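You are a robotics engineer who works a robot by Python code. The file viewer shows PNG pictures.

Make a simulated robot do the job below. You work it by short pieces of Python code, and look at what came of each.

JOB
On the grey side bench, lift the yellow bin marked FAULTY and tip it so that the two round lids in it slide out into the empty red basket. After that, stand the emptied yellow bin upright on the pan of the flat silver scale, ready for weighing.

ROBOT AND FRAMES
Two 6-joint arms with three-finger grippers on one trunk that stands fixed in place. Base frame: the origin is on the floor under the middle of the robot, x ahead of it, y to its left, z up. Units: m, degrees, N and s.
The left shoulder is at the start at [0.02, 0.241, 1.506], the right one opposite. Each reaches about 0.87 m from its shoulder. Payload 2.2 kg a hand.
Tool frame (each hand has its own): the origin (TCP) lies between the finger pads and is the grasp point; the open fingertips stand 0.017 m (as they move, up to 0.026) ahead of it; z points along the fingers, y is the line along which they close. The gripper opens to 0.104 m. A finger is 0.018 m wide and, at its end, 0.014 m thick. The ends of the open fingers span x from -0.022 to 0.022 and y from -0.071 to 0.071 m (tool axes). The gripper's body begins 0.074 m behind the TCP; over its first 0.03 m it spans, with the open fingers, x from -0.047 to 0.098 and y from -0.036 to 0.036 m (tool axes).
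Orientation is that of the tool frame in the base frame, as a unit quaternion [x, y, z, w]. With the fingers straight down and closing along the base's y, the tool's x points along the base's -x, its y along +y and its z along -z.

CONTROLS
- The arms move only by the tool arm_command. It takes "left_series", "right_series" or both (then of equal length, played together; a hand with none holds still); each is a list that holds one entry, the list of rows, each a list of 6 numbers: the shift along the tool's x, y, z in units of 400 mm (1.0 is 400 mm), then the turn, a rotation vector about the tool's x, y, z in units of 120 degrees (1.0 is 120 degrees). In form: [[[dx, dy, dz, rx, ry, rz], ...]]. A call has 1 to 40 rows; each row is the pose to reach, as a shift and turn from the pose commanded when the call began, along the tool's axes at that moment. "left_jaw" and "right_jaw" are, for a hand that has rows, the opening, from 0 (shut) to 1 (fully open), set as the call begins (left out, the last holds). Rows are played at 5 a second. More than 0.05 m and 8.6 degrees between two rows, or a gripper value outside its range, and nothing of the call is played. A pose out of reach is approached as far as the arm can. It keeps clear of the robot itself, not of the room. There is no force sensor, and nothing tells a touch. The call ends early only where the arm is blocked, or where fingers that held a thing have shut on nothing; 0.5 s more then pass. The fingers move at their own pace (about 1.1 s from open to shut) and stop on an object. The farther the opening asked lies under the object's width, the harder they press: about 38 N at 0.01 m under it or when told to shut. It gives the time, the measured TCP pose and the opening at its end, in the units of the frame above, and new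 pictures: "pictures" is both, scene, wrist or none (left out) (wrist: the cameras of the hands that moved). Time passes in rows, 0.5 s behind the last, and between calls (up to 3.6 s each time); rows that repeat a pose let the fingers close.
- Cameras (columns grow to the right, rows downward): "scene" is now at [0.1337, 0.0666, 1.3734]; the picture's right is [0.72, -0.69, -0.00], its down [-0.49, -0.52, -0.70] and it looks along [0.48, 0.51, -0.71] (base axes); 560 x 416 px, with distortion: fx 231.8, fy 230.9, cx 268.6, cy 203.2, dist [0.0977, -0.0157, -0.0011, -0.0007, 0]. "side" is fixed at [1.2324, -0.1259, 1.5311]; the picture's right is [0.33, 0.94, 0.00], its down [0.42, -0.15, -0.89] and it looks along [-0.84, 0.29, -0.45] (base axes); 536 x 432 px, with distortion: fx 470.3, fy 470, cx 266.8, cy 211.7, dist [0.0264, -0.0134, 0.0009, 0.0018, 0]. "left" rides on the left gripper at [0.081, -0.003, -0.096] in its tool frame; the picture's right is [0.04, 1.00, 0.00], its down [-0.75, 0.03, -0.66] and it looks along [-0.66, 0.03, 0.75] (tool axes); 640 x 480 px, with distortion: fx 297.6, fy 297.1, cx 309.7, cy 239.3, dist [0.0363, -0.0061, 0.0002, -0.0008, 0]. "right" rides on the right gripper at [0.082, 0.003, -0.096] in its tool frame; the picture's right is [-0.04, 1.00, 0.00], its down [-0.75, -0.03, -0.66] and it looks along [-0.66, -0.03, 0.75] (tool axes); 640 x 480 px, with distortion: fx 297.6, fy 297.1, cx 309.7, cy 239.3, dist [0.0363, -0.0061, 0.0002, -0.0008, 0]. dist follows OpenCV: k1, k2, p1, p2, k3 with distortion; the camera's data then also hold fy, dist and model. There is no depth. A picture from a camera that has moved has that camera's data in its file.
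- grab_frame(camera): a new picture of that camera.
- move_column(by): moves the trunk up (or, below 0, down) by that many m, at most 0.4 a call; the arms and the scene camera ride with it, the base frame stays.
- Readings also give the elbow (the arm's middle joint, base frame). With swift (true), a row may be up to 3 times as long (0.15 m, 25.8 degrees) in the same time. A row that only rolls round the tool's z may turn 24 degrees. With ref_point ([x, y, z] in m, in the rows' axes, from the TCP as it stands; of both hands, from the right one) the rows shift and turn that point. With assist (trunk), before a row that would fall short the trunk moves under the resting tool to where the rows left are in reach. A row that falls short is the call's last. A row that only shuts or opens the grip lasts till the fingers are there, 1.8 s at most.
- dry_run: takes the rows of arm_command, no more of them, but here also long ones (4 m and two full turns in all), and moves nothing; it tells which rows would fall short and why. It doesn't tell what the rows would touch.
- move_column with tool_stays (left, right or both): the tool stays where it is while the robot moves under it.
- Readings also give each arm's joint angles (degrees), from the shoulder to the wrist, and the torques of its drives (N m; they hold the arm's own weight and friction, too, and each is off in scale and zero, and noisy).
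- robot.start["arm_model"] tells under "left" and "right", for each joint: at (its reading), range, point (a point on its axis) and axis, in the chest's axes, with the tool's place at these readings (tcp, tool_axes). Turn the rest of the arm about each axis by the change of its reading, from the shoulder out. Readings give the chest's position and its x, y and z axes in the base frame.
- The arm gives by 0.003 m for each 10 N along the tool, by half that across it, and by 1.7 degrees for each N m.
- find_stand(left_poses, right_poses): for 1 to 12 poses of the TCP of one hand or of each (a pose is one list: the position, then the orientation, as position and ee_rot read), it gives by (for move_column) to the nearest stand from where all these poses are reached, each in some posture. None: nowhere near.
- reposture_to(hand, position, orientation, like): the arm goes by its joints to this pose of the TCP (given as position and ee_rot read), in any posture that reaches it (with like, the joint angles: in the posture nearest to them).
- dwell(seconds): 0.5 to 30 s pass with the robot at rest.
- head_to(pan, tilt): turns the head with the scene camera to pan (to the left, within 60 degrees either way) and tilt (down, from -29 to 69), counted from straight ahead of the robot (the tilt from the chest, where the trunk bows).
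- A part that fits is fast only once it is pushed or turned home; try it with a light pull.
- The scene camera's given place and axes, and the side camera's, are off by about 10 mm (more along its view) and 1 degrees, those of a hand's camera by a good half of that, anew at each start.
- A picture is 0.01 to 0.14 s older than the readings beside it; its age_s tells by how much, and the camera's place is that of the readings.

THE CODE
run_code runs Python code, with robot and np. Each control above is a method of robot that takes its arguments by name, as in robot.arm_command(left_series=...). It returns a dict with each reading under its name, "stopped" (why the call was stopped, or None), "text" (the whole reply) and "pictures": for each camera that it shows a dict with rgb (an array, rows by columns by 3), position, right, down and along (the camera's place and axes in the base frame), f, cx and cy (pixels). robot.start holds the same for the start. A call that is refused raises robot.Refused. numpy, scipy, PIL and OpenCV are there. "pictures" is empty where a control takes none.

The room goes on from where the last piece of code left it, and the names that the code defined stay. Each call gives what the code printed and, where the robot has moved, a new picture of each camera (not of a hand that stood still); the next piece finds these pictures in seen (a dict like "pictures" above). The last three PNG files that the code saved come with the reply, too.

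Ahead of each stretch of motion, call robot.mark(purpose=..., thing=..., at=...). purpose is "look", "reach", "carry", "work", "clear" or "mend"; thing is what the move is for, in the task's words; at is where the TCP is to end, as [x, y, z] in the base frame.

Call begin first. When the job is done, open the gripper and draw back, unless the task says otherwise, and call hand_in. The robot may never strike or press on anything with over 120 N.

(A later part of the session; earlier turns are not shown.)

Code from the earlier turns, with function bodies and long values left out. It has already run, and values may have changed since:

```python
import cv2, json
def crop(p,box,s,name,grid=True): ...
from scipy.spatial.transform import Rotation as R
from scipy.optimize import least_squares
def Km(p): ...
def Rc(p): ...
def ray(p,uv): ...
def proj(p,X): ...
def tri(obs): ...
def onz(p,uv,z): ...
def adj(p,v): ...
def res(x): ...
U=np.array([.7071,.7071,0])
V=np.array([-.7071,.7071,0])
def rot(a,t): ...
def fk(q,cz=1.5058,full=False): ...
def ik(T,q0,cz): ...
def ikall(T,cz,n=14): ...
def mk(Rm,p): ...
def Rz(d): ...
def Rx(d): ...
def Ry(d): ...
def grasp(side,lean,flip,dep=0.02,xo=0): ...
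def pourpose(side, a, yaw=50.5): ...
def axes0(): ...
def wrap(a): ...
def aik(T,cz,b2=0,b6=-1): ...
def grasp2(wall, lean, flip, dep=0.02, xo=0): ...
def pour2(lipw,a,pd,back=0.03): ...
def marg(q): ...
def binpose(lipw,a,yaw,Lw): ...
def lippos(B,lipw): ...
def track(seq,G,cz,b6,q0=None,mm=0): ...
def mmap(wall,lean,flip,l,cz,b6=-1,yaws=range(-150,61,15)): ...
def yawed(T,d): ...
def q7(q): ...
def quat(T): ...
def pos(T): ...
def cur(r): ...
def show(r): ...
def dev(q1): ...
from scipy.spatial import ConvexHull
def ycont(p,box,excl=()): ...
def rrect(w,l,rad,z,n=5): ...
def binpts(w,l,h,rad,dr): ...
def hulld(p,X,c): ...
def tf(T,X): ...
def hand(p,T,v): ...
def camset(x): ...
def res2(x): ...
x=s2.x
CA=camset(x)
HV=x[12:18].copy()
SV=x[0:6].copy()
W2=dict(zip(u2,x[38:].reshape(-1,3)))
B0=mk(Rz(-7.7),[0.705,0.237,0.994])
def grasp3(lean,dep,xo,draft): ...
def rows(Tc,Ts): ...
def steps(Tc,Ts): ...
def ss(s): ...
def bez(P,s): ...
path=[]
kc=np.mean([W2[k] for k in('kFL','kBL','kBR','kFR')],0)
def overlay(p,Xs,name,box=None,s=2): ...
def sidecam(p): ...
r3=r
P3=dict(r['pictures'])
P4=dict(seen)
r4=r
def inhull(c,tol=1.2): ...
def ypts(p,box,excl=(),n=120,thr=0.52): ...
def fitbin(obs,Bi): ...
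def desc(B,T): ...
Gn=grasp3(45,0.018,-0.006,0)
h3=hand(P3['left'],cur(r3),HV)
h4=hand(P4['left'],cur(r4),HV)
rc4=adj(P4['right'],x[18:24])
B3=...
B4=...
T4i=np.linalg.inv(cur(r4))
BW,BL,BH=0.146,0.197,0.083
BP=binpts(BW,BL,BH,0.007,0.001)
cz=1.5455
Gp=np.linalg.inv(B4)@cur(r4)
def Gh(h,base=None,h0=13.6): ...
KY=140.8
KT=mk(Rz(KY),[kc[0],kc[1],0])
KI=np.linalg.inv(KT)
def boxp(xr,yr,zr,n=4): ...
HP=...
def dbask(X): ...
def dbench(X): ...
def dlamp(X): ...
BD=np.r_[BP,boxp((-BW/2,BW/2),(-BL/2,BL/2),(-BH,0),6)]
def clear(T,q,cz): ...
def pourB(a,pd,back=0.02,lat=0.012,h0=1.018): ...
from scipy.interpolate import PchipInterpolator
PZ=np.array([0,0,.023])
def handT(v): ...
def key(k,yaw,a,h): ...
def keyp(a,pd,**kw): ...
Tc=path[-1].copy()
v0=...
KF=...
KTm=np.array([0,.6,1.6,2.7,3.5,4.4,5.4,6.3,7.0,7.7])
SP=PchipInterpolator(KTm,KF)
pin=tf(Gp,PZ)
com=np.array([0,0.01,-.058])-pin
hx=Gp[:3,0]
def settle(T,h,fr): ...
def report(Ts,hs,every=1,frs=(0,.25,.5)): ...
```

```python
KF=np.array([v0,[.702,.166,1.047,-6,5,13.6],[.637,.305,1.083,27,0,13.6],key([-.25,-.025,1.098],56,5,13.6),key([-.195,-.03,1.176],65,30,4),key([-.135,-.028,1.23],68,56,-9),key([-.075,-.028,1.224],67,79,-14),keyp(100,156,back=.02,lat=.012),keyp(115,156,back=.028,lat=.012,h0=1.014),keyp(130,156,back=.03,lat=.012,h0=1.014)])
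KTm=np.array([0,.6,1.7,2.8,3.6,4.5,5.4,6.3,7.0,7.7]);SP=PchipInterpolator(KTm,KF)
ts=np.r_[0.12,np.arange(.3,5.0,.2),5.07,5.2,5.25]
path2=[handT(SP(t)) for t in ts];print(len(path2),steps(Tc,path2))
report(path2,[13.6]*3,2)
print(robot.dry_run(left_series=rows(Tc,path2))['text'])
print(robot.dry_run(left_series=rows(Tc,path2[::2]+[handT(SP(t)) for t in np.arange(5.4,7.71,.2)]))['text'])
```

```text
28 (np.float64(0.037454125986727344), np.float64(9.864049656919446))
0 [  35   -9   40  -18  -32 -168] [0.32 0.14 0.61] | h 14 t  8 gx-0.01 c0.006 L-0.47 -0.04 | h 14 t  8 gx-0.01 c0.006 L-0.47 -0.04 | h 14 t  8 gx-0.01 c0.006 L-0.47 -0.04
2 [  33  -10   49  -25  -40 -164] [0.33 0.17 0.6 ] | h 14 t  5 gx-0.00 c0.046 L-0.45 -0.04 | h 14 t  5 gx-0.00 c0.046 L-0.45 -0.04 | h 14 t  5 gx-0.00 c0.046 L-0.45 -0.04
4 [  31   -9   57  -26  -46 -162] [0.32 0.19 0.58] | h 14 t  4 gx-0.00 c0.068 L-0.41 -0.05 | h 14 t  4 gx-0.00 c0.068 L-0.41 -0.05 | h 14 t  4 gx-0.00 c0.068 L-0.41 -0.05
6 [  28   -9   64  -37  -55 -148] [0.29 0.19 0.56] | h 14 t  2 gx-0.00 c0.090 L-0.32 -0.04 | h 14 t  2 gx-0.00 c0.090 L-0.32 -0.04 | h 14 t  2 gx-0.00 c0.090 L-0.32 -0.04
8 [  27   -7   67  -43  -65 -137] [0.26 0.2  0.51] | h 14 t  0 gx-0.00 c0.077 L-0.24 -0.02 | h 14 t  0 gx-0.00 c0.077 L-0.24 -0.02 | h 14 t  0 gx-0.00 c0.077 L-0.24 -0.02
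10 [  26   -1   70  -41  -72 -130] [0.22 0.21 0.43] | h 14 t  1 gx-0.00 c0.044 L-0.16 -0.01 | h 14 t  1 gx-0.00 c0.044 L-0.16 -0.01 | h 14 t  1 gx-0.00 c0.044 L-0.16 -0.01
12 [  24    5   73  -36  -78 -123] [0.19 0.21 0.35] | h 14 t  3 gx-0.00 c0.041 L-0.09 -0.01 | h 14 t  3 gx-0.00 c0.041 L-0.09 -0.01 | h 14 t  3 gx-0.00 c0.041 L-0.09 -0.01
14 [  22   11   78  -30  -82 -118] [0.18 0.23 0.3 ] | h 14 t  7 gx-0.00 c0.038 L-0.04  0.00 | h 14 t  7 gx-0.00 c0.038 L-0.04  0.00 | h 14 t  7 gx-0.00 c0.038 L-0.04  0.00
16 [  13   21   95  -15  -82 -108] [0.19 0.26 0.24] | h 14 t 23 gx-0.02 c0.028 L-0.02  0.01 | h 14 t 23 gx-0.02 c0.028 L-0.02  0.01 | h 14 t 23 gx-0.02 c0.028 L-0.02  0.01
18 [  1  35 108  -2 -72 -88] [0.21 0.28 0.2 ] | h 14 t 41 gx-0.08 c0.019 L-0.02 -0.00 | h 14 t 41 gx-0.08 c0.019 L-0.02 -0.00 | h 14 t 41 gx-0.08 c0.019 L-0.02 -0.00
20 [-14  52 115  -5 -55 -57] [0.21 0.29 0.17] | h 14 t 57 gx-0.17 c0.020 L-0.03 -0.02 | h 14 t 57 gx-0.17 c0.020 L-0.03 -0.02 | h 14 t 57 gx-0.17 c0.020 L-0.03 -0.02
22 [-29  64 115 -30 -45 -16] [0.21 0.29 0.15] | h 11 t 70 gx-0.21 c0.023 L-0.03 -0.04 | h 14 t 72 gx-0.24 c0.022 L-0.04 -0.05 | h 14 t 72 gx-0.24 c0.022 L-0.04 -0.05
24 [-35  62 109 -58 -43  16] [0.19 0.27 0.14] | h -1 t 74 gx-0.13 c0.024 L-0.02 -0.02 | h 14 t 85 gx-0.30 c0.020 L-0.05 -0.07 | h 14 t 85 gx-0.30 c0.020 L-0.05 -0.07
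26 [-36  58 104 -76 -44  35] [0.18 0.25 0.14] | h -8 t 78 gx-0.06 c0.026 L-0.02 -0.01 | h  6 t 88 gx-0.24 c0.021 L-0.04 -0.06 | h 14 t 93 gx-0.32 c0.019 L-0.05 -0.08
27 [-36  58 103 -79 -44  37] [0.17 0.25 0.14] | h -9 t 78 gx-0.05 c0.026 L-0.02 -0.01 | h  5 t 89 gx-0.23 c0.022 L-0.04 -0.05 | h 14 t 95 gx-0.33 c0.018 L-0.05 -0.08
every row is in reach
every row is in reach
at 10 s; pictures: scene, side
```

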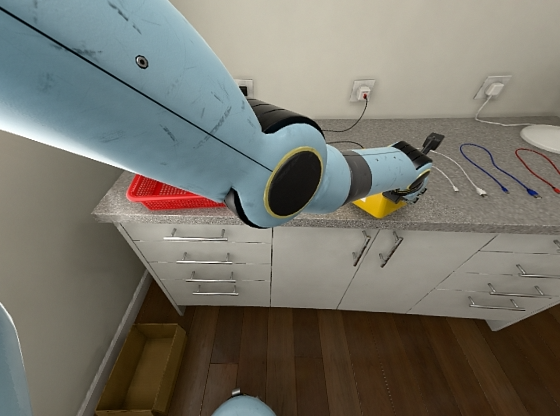

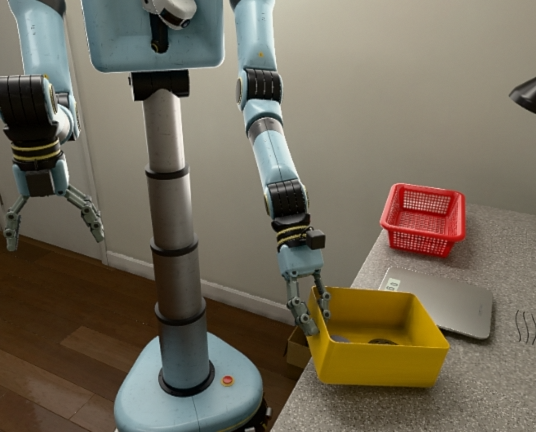

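```python
def resample(fn,t0,t1,dp=0.035,da=7.0,ramp=2.0):
    tt=np.linspace(t0,t1,200);Ts=[fn(t) for t in tt]
    c=np.r_[0,np.cumsum([((np.linalg.norm(a[:3,3]-b[:3,3])/dp)**3+(np.degrees(R.from_matrix(a[:3,:3].T@b[:3,:3]).magnitude())/da)**3)**(1/3)+1e-9 for a,b in zip(Ts,Ts[1:])])]
    n=int(np.ceil(c[-1]+ramp));i=np.arange(n)+.5;w=np.minimum(1,np.minimum(i,n-i)/ramp);s=np.cumsum(w)/w.sum()*c[-1]
    return [fn(t) for t in np.interp(s,c,tt)]
path2=resample(lambda t:handT(SP(t)),0,2.8);print(len(path2),steps(Tc,path2))
robot.mark(purpose='carry',thing='yellow bin marked FAULTY',at=pos(path2[-1]))
r=robot.arm_command(left_series=rows(Tc,path2));Tc=path2[-1];show(r)
def err():print(cur(r)[:3,3]-Tc[:3,3],np.degrees(R.from_matrix(cur(r)[:3,:3]@Tc[:3,:3].T).as_rotvec()))
err()
```

```text
16 (np.float64(0.031138890491341293), np.float64(5.943589427736173))
stopped None
clock 13.2
left_position [0.5493, 0.4549, 1.1144]
left_ee_rot [0.785, 0.49, 0.298, -0.235]
left_opening 0.0041
left_joint angles [23.1, 9.3, 0.0, 75.5, -32.6, -81.3, -118.4]
left_joint torques [17.69, 2.94, 0.08, 11.56, -1.41, 0.55, -0.14]
chest position [-0.0003, 0.0016, 1.546]
trunk travel left (down, up) [-0.738, 0.004]
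[ 0.0013  0.0005 -0.    ] [ 0.0285 -0.2379  0.0848]
at 13 s; pictures: scene, left, side
```

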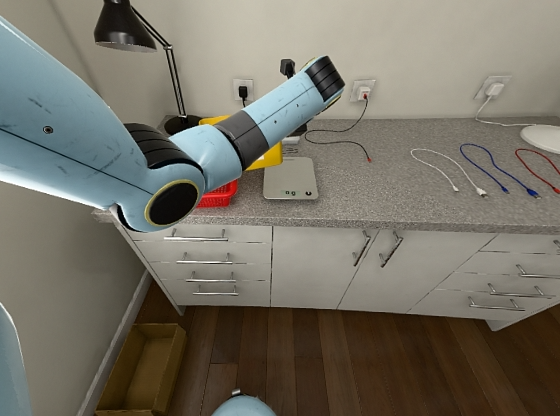

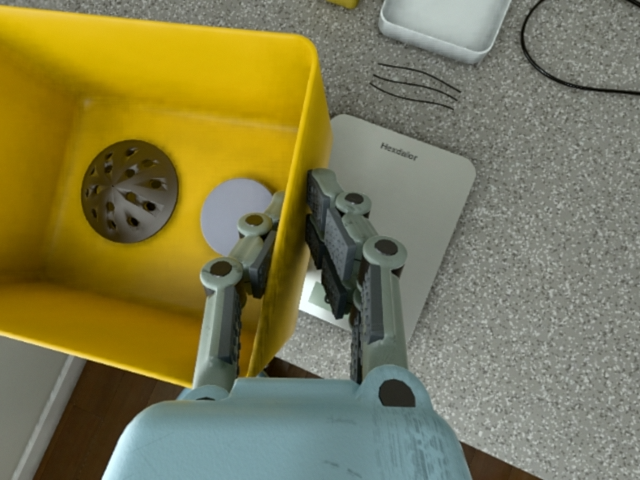

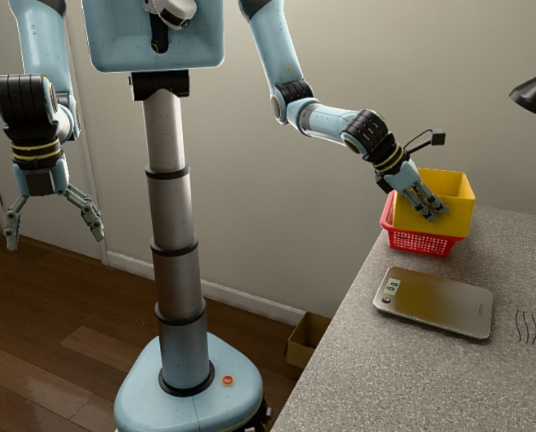

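```python
P5=dict(seen);r5=r
B5=cur(r)@np.linalg.inv(Gp)
KR=tf(KT,rrect(.274,.192,.02,.987));SR=np.array([W2[k] for k in('sFL','sBL','sBR','sFR')])
overlay(sidecam(seen['side']),[tf(B5,BP[:20]),tf(B5,BP[20:]),KR,SR],'a.png',(360,150,510,345),5)
overlay(hand(seen['left'],cur(r),HV),[tf(B5,BP[:20]),KR,SR],'b.png')
overlay(CA['scene'],[KR,SR],'c.png',(100,120,340,220),4)
```

```text
at 13 s; pictures: a.png, b.png, c.png
```

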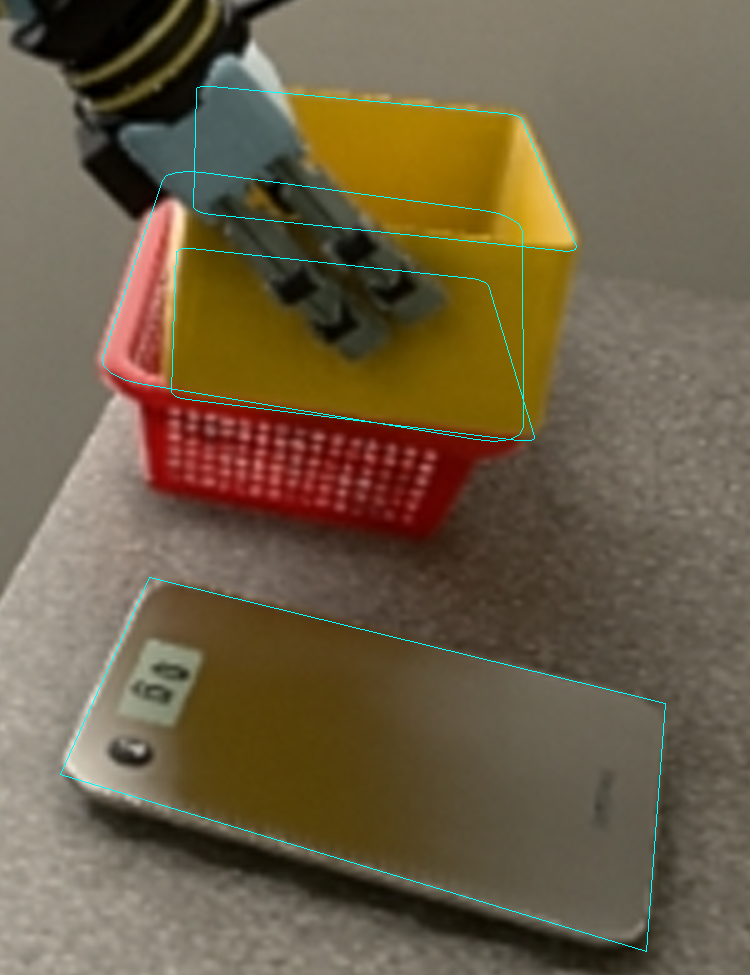

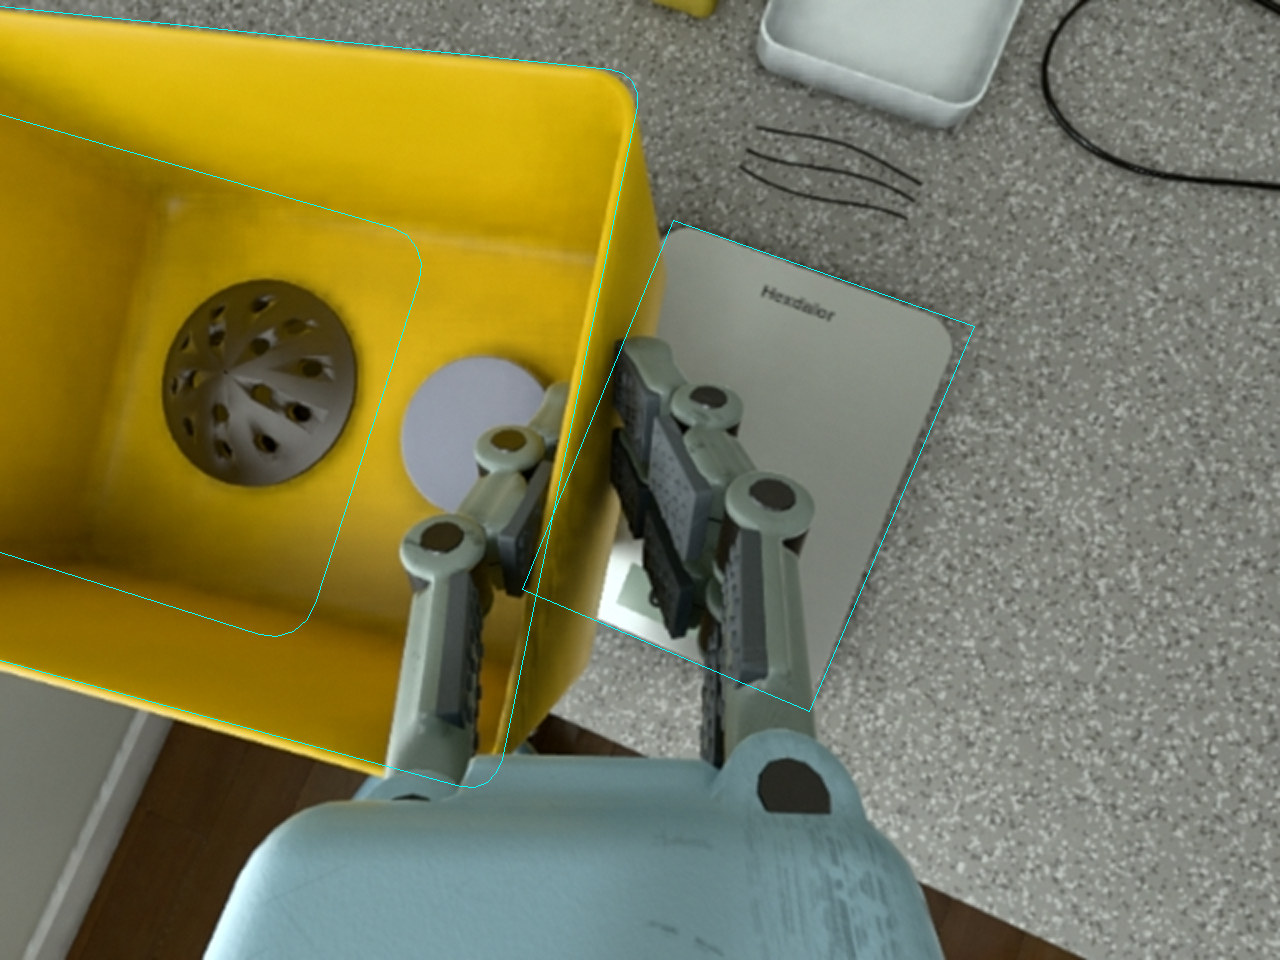

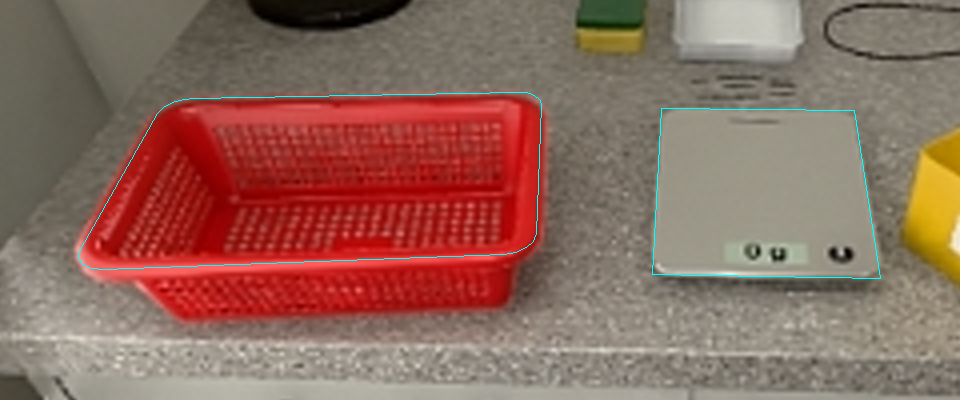

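```python
path3=resample(lambda t:handT(SP(t)),2.8,5.25,da=6.0);print(len(path3),steps(Tc,path3))
d=robot.dry_run(left_series=rows(Tc,path3))['text'];print(d)
if 'every row' in d:
    robot.mark(purpose='work',thing='tip the yellow bin so the two round lids slide into the red basket',at=pos(path3[-1]))
    r=robot.arm_command(left_series=rows(Tc,path3));Tc=path3[-1];show(r);err()
```

```text
18 (np.float64(0.01826643577329736), np.float64(5.834071800781451))
every row is in reach
stopped None
clock 17.8
left_position [0.4059, 0.5688, 1.2256]
left_ee_rot [0.442, 0.526, 0.63, 0.363]
left_opening 0.0041
left_joint angles [-35.8, 57.7, 0.0, 103.0, -78.9, -44.3, 37.4]
left_joint torques [5.36, 8.6, 0.19, 6.26, -0.99, -1.47, 0.07]
chest position [-0.0005, 0.0016, 1.5459]
trunk travel left (down, up) [-0.738, 0.004]
[-0.0002  0.      0.0017] [ 0.1101 -0.0779 -0.0719]
at 18 s; pictures: scene, left, side
```

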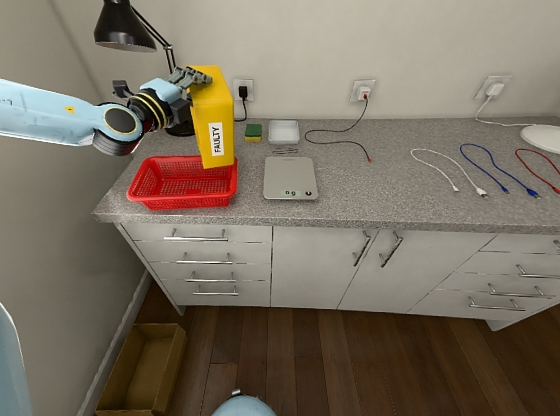

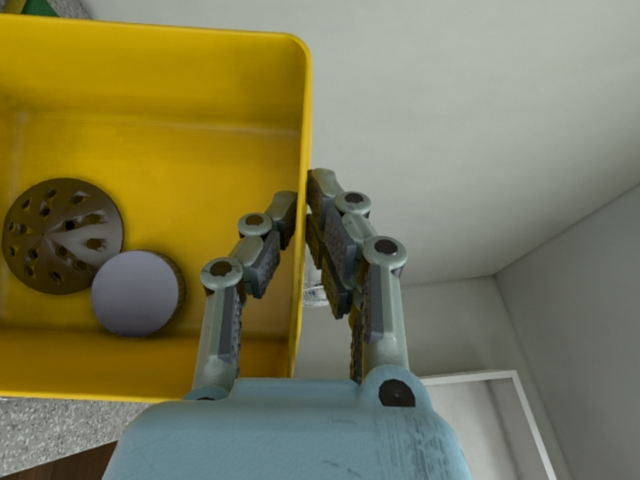

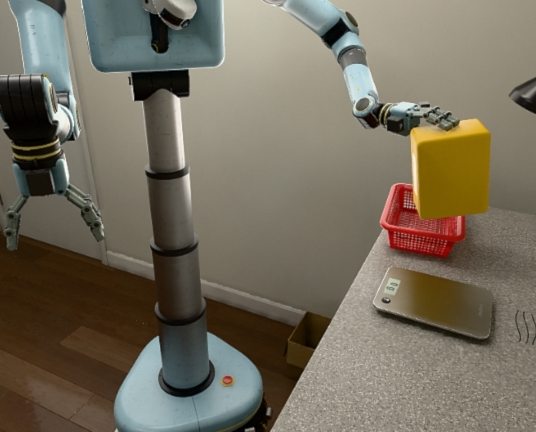

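```python
P6=dict(seen);r6=r
def measure(h,exl=((140,375,420,480),)):
    T=cur(r);Bi=T@np.linalg.inv(Gh(h));hc=hand(seen['left'],T,HV);sd=sidecam(seen['side']);scn=adj(seen['scene'],SV);obs=[(hc,ypts(hc,(0,0,420,478),exl),2.)]
    for p in(sd,scn):
        uv=proj(p,tf(Bi,BP));a=np.maximum(uv.min(0)-8,0).astype(int);b=(uv.max(0)+8).astype(int)
        try:obs.append((p,ypts(p,(a[0],a[1],b[0],b[1]),n=60),1.5))
        except Exception as e:print(e)
    B=fitbin(obs,Bi);desc(B,T);return B,hc,sd,scn
B6,hc,sd,scn=measure(2)
print('lip',tf(KI@B6,[[0,BL/2,0],[-.045,BL/2,0]]),'moment',np.cross(com,-B6[2,:3])@hx/np.linalg.norm(np.cross(hx,com)))
overlay(hc,[tf(B6,BP[:20]),tf(B6,BP[20:])],'a.png');overlay(scn,[tf(B6,BP[:20]),tf(B6,BP[20:]),KR],'b.png',(80,0,280,220),4)
report([handT(SP(t)) for t in np.arange(5.25,7.71,.2)],[2]*3,1,(.1,.2,.35))
```

```text
fit rms 0.68
bin [0.3958 0.6005 1.1293] zyx [ 66.5 -11.  -87.4] bottom z [1.0453 1.0187 1.2059 1.2325]
  pinch in bin [ 0.0089 -0.0992 -0.0333] tool turn from nominal (tool axes) [ 2.4 -1.7  0.4]
lip [[-0.0357 -0.0436  1.0327]
 [-0.0477 -0.0011  1.0242]] moment 0.20837167694454434
0 [-36  58 103 -79 -44  37] [0.17 0.25 0.14] | h -4 t 83 gx-0.12 c0.023 L-0.03 -0.03 | h  2 t 87 gx-0.19 c0.022 L-0.03 -0.04 | h  2 t 87 gx-0.19 c0.022 L-0.03 -0.04
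1 [-36  56 100 -87 -46  47] [0.16 0.23 0.13] | h -8 t 85 gx-0.08 c0.025 L-0.02 -0.02 | h -2 t 89 gx-0.15 c0.024 L-0.03 -0.04 | h  2 t 92 gx-0.19 c0.022 L-0.04 -0.05
2 [-35  53  97 -94 -49  56] [0.14 0.22 0.13] | h-11 t 87 gx-0.04 c0.028 L-0.02 -0.01 | h -5 t 91 gx-0.11 c0.025 L-0.03 -0.03 | h  2 t 96 gx-0.19 c0.019 L-0.04 -0.05
3 [ -35   51   93 -100  -52   64] [0.13 0.2  0.14] | h-14 t 90 gx-0.00 c0.032 L-0.01 -0.01 | h -8 t 94 gx-0.07 c0.026 L-0.02 -0.02 | h  0 t100 gx-0.18 c0.018 L-0.04 -0.05
4 [ -34   50   90 -105  -55   72] [0.12 0.19 0.14] | h-14 t 94 gx-0.00 c0.029 L-0.02 -0.01 | h-12 t 96 gx-0.02 c0.027 L-0.02 -0.02 | h -3 t102 gx-0.13 c0.019 L-0.04 -0.04
5 [ -33   48   87 -109  -58   78] [0.1  0.18 0.15] | h-14 t 99 gx-0.00 c0.026 L-0.02 -0.01 | h-14 t 99 gx-0.00 c0.026 L-0.02 -0.01 | h -6 t105 gx-0.10 c0.020 L-0.03 -0.04
6 [ -32   46   84 -112  -62   83] [0.09 0.17 0.15] | h-14 t103 gx 0.00 c0.025 L-0.02 -0.01 | h-14 t103 gx 0.00 c0.025 L-0.02 -0.01 | h -9 t107 gx-0.06 c0.021 L-0.03 -0.03
7 [ -30   44   81 -115  -65   89] [0.08 0.15 0.16] | h-14 t108 gx 0.00 c0.023 L-0.02 -0.01 | h-14 t108 gx 0.00 c0.023 L-0.02 -0.01 | h-12 t109 gx-0.02 c0.022 L-0.03 -0.02
8 [ -29   42   78 -117  -68   94] [0.07 0.14 0.17] | h-14 t112 gx-0.00 c0.022 L-0.03 -0.01 | h-14 t112 gx-0.00 c0.022 L-0.03 -0.01 | h-14 t112 gx-0.00 c0.022 L-0.03 -0.01
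9 [ -28   40   74 -119  -72   98] [0.06 0.13 0.18] | h-14 t116 gx 0.00 c0.022 L-0.03 -0.01 | h-14 t116 gx 0.00 c0.022 L-0.03 -0.01 | h-14 t116 gx 0.00 c0.022 L-0.03 -0.01
10 [ -26   38   71 -120  -76  103] [0.05 0.12 0.19] | h-14 t120 gx-0.00 c0.022 L-0.03 -0.01 | h-14 t120 gx-0.00 c0.022 L-0.03 -0.01 | h-14 t120 gx-0.00 c0.022 L-0.03 -0.01
11 [ -24   36   66 -121  -79  108] [0.05 0.11 0.2 ] | h-14 t125 gx 0.00 c0.022 L-0.03 -0.01 | h-14 t125 gx 0.00 c0.022 L-0.03 -0.01 | h-14 t125 gx 0.00 c0.022 L-0.03 -0.01
12 [ -21   35   62 -122  -83  114] [0.04 0.1  0.21] | h-14 t129 gx 0.00 c0.022 L-0.03 -0.01 | h-14 t129 gx 0.00 c0.022 L-0.03 -0.01 | h-14 t129 gx 0.00 c0.022 L-0.03 -0.01
at 18 s; pictures: a.png, b.png
```

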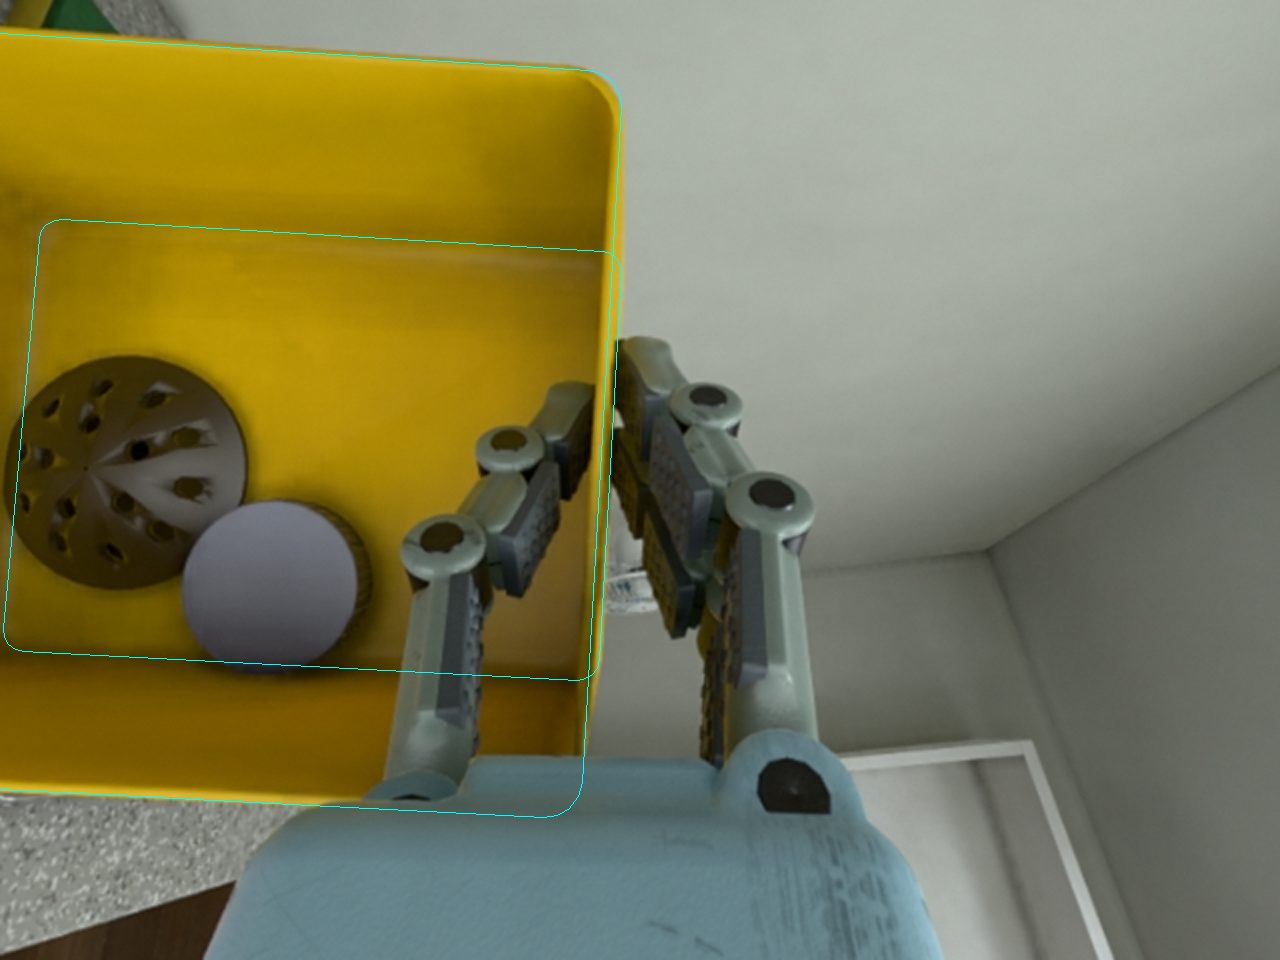

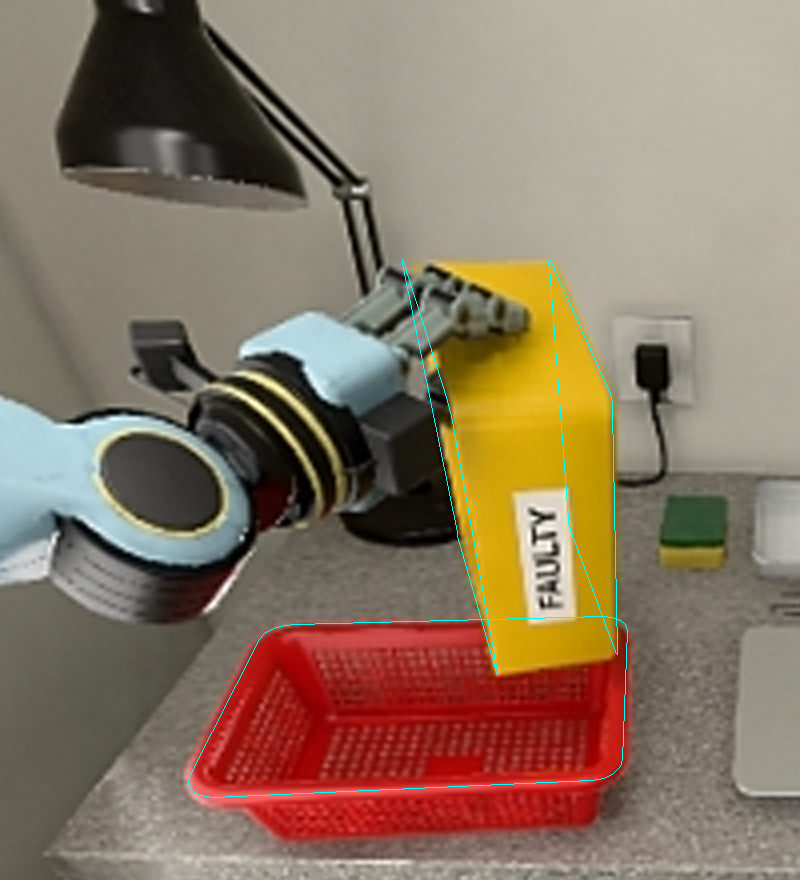

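```python
KF2=np.array([SP(5.25),keyp(90,156,back=.028,lat=.02,h0=1.018),keyp(105,156,back=.036,lat=.026,h0=1.012),keyp(122,156,back=.04,lat=.026,h0=1.011),keyp(135,158,back=.04,lat=.022,h0=1.02)])
SP2=PchipInterpolator([76,90,105,122,135],KF2);print(tf(KI,KF2[:,:3]))
path4=resample(lambda t:handT(SP2(t)),76,122,da=3.5);print(len(path4),steps(Tc,path4))
report(path4,[2,2],2,(.15,.3))
d=robot.dry_run(left_series=rows(Tc,path4))['text'];print(d)
cl=min(min(clear(T,aik(T,cz),cz)) for T in path4);print(cl,dlamp(tf(path4[-1]@np.linalg.inv(Gh(-14)),BD)).min())
if 'every row' in d and cl>0.03:
    robot.mark(purpose='work',thing='tip the yellow bin so the two round lids slide into the red basket',at=pos(path4[-1]))
    r=robot.arm_command(left_series=rows(Tc,path4));Tc=path4[-1];show(r);err()
```

```text
[[-0.0849 -0.0285  1.2252]
 [-0.0574 -0.0369  1.2149]
 [-0.0151 -0.0292  1.2107]
 [ 0.0362 -0.0142  1.1954]
 [ 0.0734  0.0041  1.1824]]
16 (np.float64(0.010796958296177054), np.float64(3.3615689386360215))
0 [-35  57 102 -80 -44  39] [0.17 0.25 0.13] | h -2 t 85 gx-0.15 c0.022 L-0.03 -0.04 | h  2 t 87 gx-0.19 c0.022 L-0.04 -0.05
2 [-33  53  97 -92 -45  51] [0.15 0.22 0.13] | h -6 t 88 gx-0.10 c0.022 L-0.03 -0.03 | h  2 t 93 gx-0.19 c0.017 L-0.05 -0.06
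4 [ -31   49   91 -103  -47   64] [0.12 0.2  0.13] | h-10 t 91 gx-0.04 c0.023 L-0.03 -0.03 | h -2 t 97 gx-0.15 c0.014 L-0.05 -0.05
6 [ -29   46   86 -110  -52   74] [0.1  0.18 0.13] | h-14 t 95 gx-0.00 c0.022 L-0.03 -0.02 | h -6 t101 gx-0.09 c0.015 L-0.05 -0.05
8 [ -28   44   82 -114  -58   83] [0.09 0.16 0.14] | h-14 t102 gx 0.00 c0.020 L-0.03 -0.03 | h-11 t104 gx-0.04 c0.018 L-0.04 -0.03
10 [ -26   42   77 -118  -64   91] [0.07 0.14 0.15] | h-14 t109 gx 0.00 c0.019 L-0.04 -0.03 | h-14 t109 gx 0.00 c0.019 L-0.04 -0.03
12 [ -24   39   72 -121  -70   99] [0.05 0.12 0.17] | h-14 t115 gx 0.00 c0.018 L-0.04 -0.03 | h-14 t115 gx 0.00 c0.018 L-0.04 -0.03
14 [ -22   37   67 -122  -75  106] [0.04 0.11 0.18] | h-14 t121 gx 0.00 c0.019 L-0.04 -0.03 | h-14 t121 gx 0.00 c0.019 L-0.04 -0.03
15 [ -21   37   66 -122  -76  106] [0.04 0.11 0.19] | h-14 t122 gx 0.00 c0.019 L-0.04 -0.03 | h-14 t122 gx 0.00 c0.019 L-0.04 -0.03
every row is in reach
0.03915528874903647 0.08257889866375051
stopped None
clock 21.3
left_position [0.3108, 0.6313, 1.1832]
left_ee_rot [0.124, 0.446, 0.654, 0.598]
left_opening 0.0041
left_joint angles [-21.4, 36.8, 0.0, 66.4, -122.0, -75.3, 105.7]
left_joint torques [2.35, 9.24, 0.18, 7.54, -0.26, -1.42, 0.04]
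chest position [-0.0004, 0.0015, 1.546]
trunk travel left (down, up) [-0.738, 0.004]
[ 0.0019 -0.0009  0.001 ] [0.1021 0.1483 0.2382]
at 21 s; pictures: scene, left, side
```

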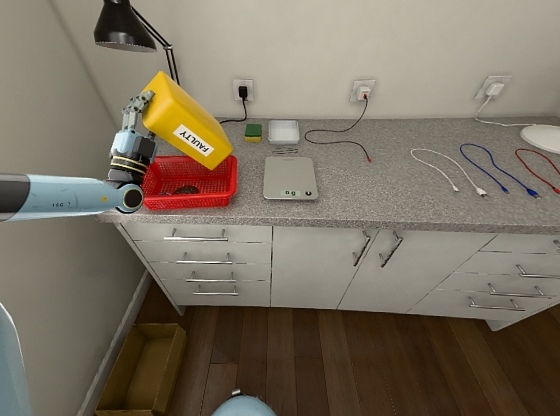

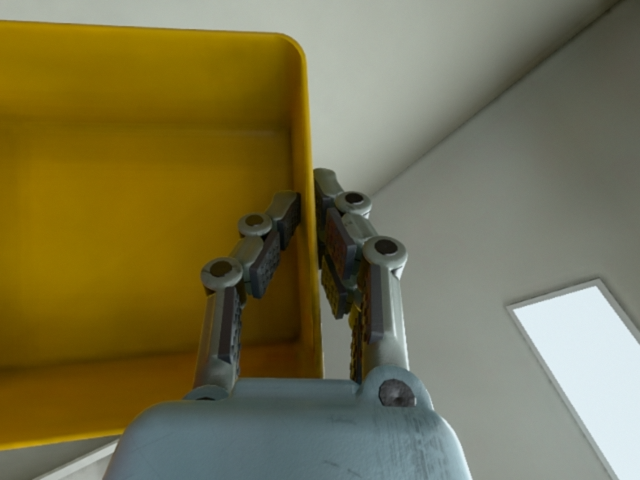

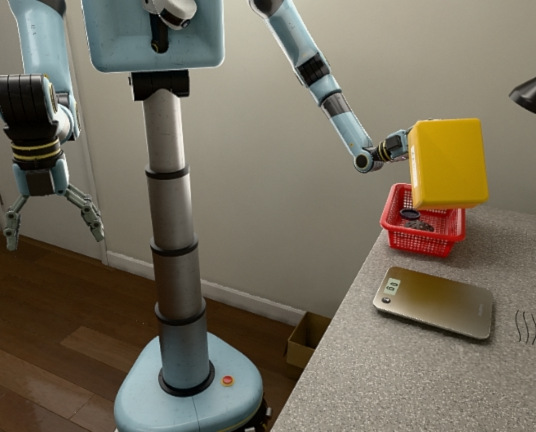

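```python
P7=dict(seen);r7=r
B7,hc,sd,scn=measure(-7,((115,375,420,480),))
crop(seen['side'],(365,165,485,270),8,'a.png');crop(seen['scene'],(90,110,250,225),6,'b.png')
print('moment',np.cross(com,-B7[2,:3])@hx/np.linalg.norm(np.cross(hx,com)))
```

```text
fit rms 1.03
bin [0.3498 0.627  1.0958] zyx [  71.2   -2.1 -125.7] bottom z [1.0694 1.0643 1.2192 1.2242]
  pinch in bin [ 0.0091 -0.0966 -0.0364] tool turn from nominal (tool axes) [-8.1 -3.5 -1.1]
moment 0.5287981699767014
at 21 s; pictures: a.png, b.png
```

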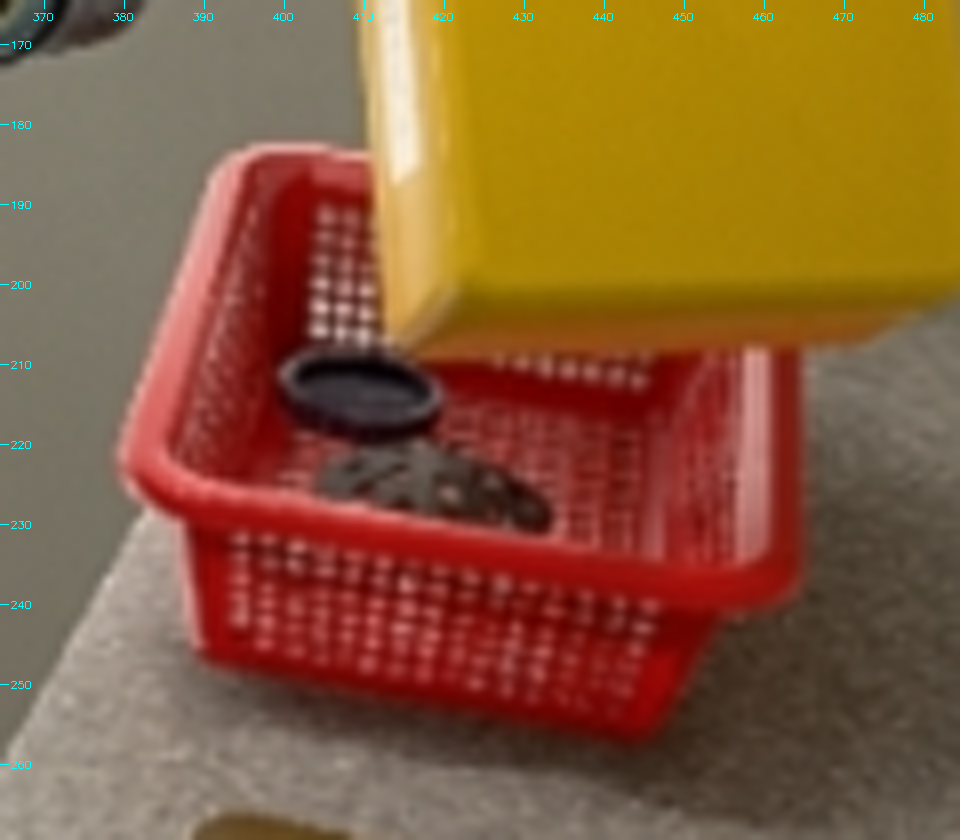

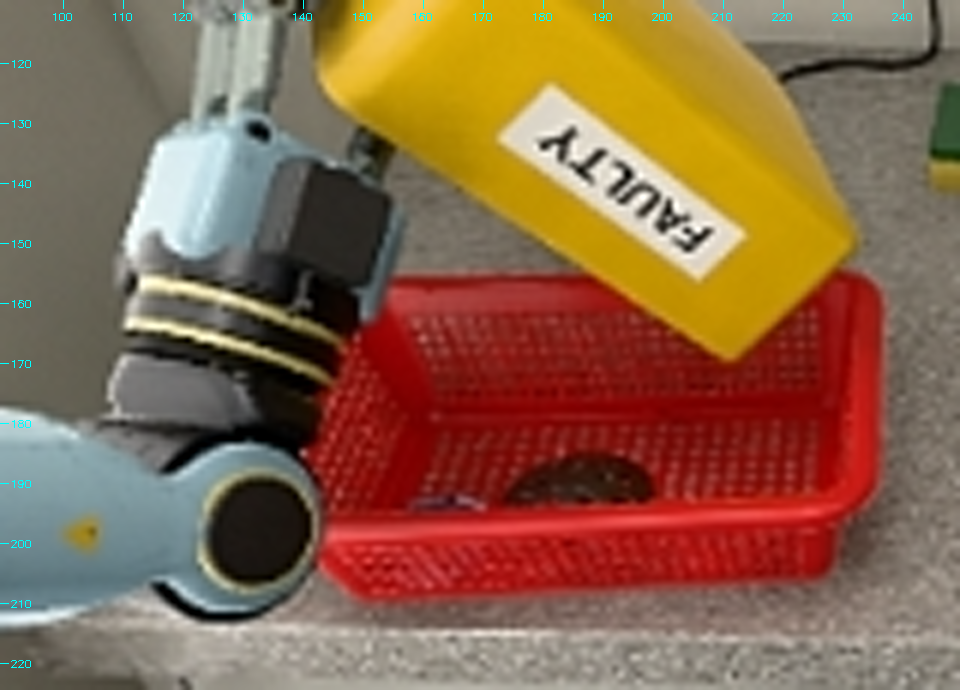

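```python
sc=SR.mean(0);print(sc,(W2['btn']-sc)@U,(W2['disp']-sc)@U)
Bt=mk(Rz(44.7),sc+0.014*U+0.001*V+[0,0,BH])
Gq=Gh(13)@mk(np.eye(3),PZ)@mk(Ry(-1),[0,0,0])@mk(np.eye(3),-PZ)
Th=mk(np.eye(3),[0,0,.21])@Bt@Gq
vh=least_squares(lambda v:np.r_[handT(v)[:3,3]-Th[:3,3],R.from_matrix(handT(v)[:3,:3]@Th[:3,:3].T).as_rotvec(),.01*(v[5]-13)],[.68,.4,1.18,45,0,13]).x;print(vh,tf(KI,vh[:3]))
KF3=np.array([SP2(122),key([-.07,-.025,1.232],66,92,-14),key([-.2,-.03,1.245],62,56,-6),key([-.32,-.05,1.218],53,22,6),vh])
SP3=PchipInterpolator([0,1,2.3,3.6,4.5],KF3)
path5=resample(lambda t:handT(SP3(t)),0,4.5,da=7.2);print(len(path5),steps(Tc,path5))
report(path5,[-8,-8],2,(.2,.5))
d=robot.dry_run(left_series=rows(Tc,path5))['text'];print(d)
```

```text
[0.6097 0.4515 0.927 ] -0.086110798361353 -0.08687996020582121
[ 0.6944  0.3984  1.1875 44.8452  0.1711 13.0171] [-0.4042 -0.0589  1.1875]
24 (np.float64(0.02344594179172154), np.float64(6.625304760294064))
0 [ -22   37   68 -122  -74  104] [0.04 0.11 0.18] | h-14 t120 gx-0.00 c0.019 L-0.04 -0.03 | h-10 t123 gx-0.04 c0.020 L-0.05 -0.04
2 [ -27   42   79 -117  -64   90] [0.08 0.15 0.16] | h-14 t109 gx 0.00 c0.025 L-0.04 -0.02 | h-10 t112 gx-0.04 c0.024 L-0.05 -0.03
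4 [ -31   47   91 -106  -53   71] [0.12 0.19 0.14] | h-14 t 97 gx-0.00 c0.037 L-0.05 -0.01 | h-10 t 99 gx-0.04 c0.034 L-0.05 -0.02
6 [-31  52 100 -90 -44  48] [0.16 0.23 0.14] | h-14 t 84 gx 0.01 c0.043 L-0.05 -0.00 | h-10 t 87 gx-0.04 c0.043 L-0.05 -0.01
8 [-29  56 108 -64 -37  19] [0.2  0.28 0.15] | h-14 t 71 gx 0.03 c0.045 L-0.05  0.01 | h-10 t 74 gx-0.01 c0.046 L-0.06  0.00
10 [-22  56 113 -30 -37 -21] [0.22 0.3  0.16] | h -6 t 64 gx-0.02 c0.053 L-0.06  0.00 | h-10 t 61 gx 0.03 c0.054 L-0.06  0.01
12 [ -9  48 113  -3 -47 -62] [0.24 0.32 0.19] | h  6 t 59 gx-0.10 c0.056 L-0.09 -0.02 | h-10 t 48 gx 0.05 c0.070 L-0.07  0.02
14 [  6  36 109   4 -63 -90] [0.26 0.33 0.23] | h 14 t 52 gx-0.13 c0.059 L-0.10 -0.04 | h -4 t 39 gx 0.03 c0.082 L-0.08  0.00
16 [  18   24  101   -2  -75 -108] [0.27 0.33 0.27] | h 14 t 39 gx-0.08 c0.072 L-0.11 -0.05 | h  8 t 34 gx-0.03 c0.082 L-0.11 -0.03
18 [  28   14   88  -14  -80 -121] [0.29 0.33 0.33] | h 14 t 26 gx-0.03 c0.095 L-0.13 -0.05 | h 14 t 26 gx-0.03 c0.095 L-0.13 -0.05
20 [  38    6   72  -27  -80 -128] [0.31 0.33 0.39] | h 14 t 13 gx-0.01 c0.123 L-0.16 -0.06 | h 14 t 13 gx-0.01 c0.123 L-0.16 -0.06
22 [  47    1   52  -39  -77 -128] [0.33 0.31 0.44] | h 14 t  2 gx-0.00 c0.151 L-0.20 -0.07 | h 14 t  2 gx-0.00 c0.151 L-0.20 -0.07
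23 [  49    1   48  -40  -76 -127] [0.33 0.3  0.45] | h 14 t  1 gx-0.00 c0.155 L-0.21 -0.07 | h 14 t  1 gx-0.00 c0.155 L-0.21 -0.07
every row is in reach
at 21 s; pictures: scene, side
```

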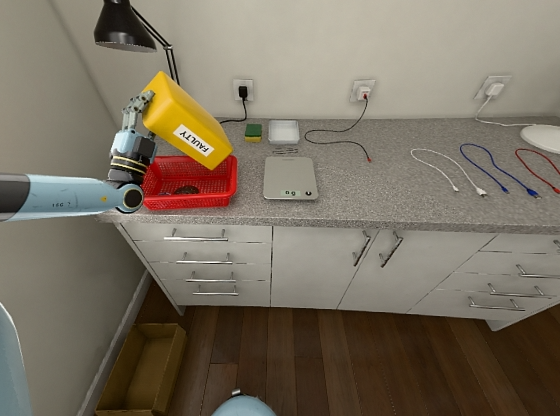

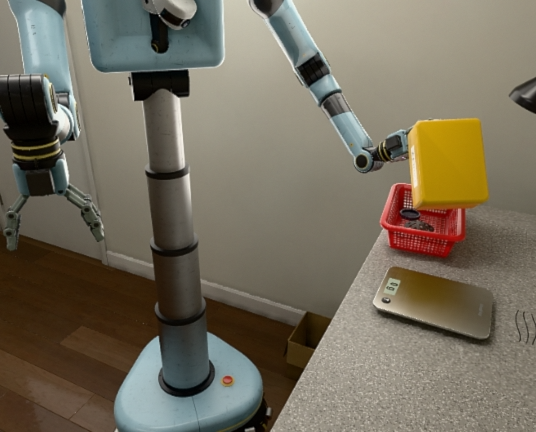

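```python
robot.mark(purpose='carry',thing='emptied yellow bin to the pan of the silver scale',at=pos(Bt@Gq))
r=robot.arm_command(left_series=rows(Tc,path5));Tc=path5[-1];show(r);err()
if r['stopped'] is None and np.linalg.norm(cur(r)[:3,3]-Tc[:3,3])<0.006 and r['left_opening']>0.002:
    r=robot.move_column(by=-0.17);Tc=Tc.copy();Tc[2,3]-=0.17;show(r);err()
```

```text
stopped None
clock 27.1
left_position [0.6877, 0.385, 1.2018]
left_ee_rot [0.834, 0.392, 0.306, -0.237]
left_opening 0.0041
left_joint angles [49.4, 0.8, 0.0, 47.0, -40.4, -75.6, -127.0]
left_joint torques [23.62, 1.42, 0.42, 12.37, -1.17, 0.62, -0.04]
chest position [-0.0002, 0.0014, 1.5459]
trunk travel left (down, up) [-0.738, 0.004]
[ 0.0008  0.0013 -0.0017] [-0.1566  0.0968 -0.0993]
stopped None
clock 29.7
left_position [0.6853, 0.384, 1.0342]
left_ee_rot [0.834, 0.393, 0.306, -0.236]
left_opening 0.0041
left_joint angles [48.9, 0.8, 0.0, 49.0, -40.2, -76.3, -127.7]
left_joint torques [23.0, 0.82, 0.01, 12.9, -1.25, 0.72, -0.11]
chest position [0.001, -0.0009, 1.3764]
trunk travel left (down, up) [-0.568, 0.174]
[-0.0016  0.0003  0.0007] [-0.2873  0.0244 -0.039 ]
at 30 s; pictures: scene, right, left, side
```

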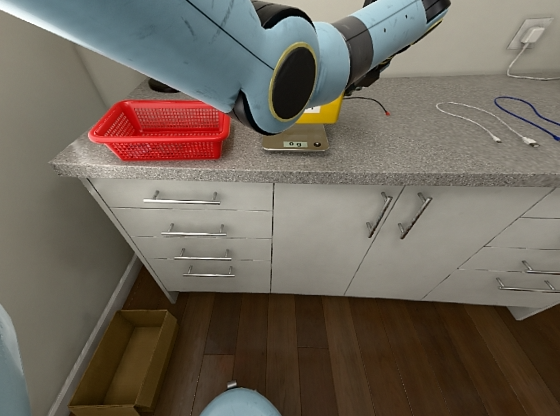

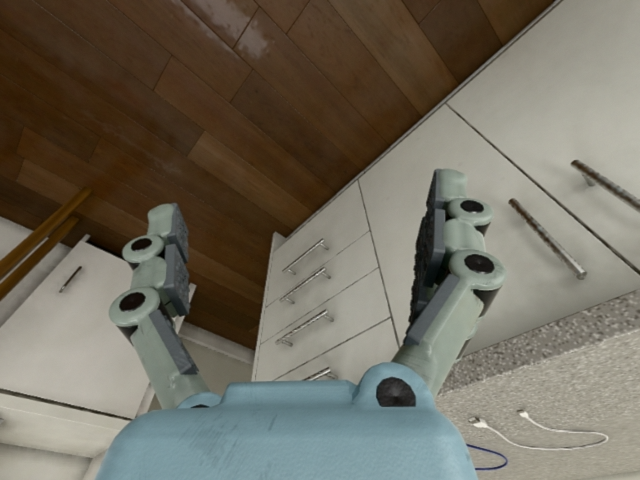

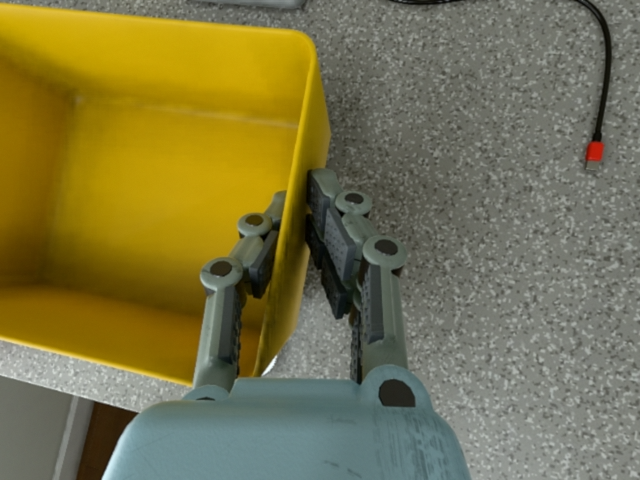

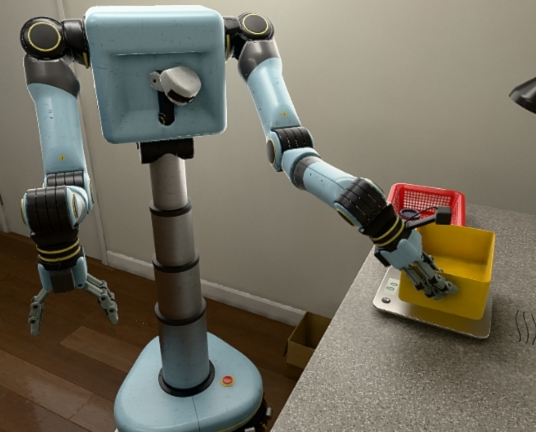

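```python
cz=1.3764;P8=dict(seen);r8=r
T=cur(r);hc=hand(seen['left'],T,HV);sd=sidecam(seen['side']);scn=adj(seen['scene'],SV)
Bi=T@np.linalg.inv(Gq)
B8=fitbin([(hc,ypts(hc,(0,0,420,478),[(185,372,420,480)]),2.),(sd,ypts(sd,(390,215,505,330),[(380,200,452,282)],thr=.55),1.)],Bi);desc(B8,T)
print('target',Bt[:3,3])
overlay(hc,[tf(B8,BP[:20]),tf(B8,BP[20:]),SR],'a.png');overlay(sd,[tf(B8,BP[:20]),tf(B8,BP[20:]),SR],'b.png',(360,190,510,345),6);overlay(scn,[tf(B8,BP[20:]),SR],'c.png',(240,80,360,165),8)
```

```text
fit rms 5.24
bin [0.62   0.4601 1.0524] zyx [46.4 -0.2  1.3] bottom z [0.9719 0.9714 0.9669 0.9674]
  pinch in bin [ 0.0048 -0.0961 -0.0314] tool turn from nominal (tool axes) [10.7 -1.1 -0.2]
target [0.6189 0.4622 1.01  ]
at 30 s; pictures: a.png, b.png, c.png
```

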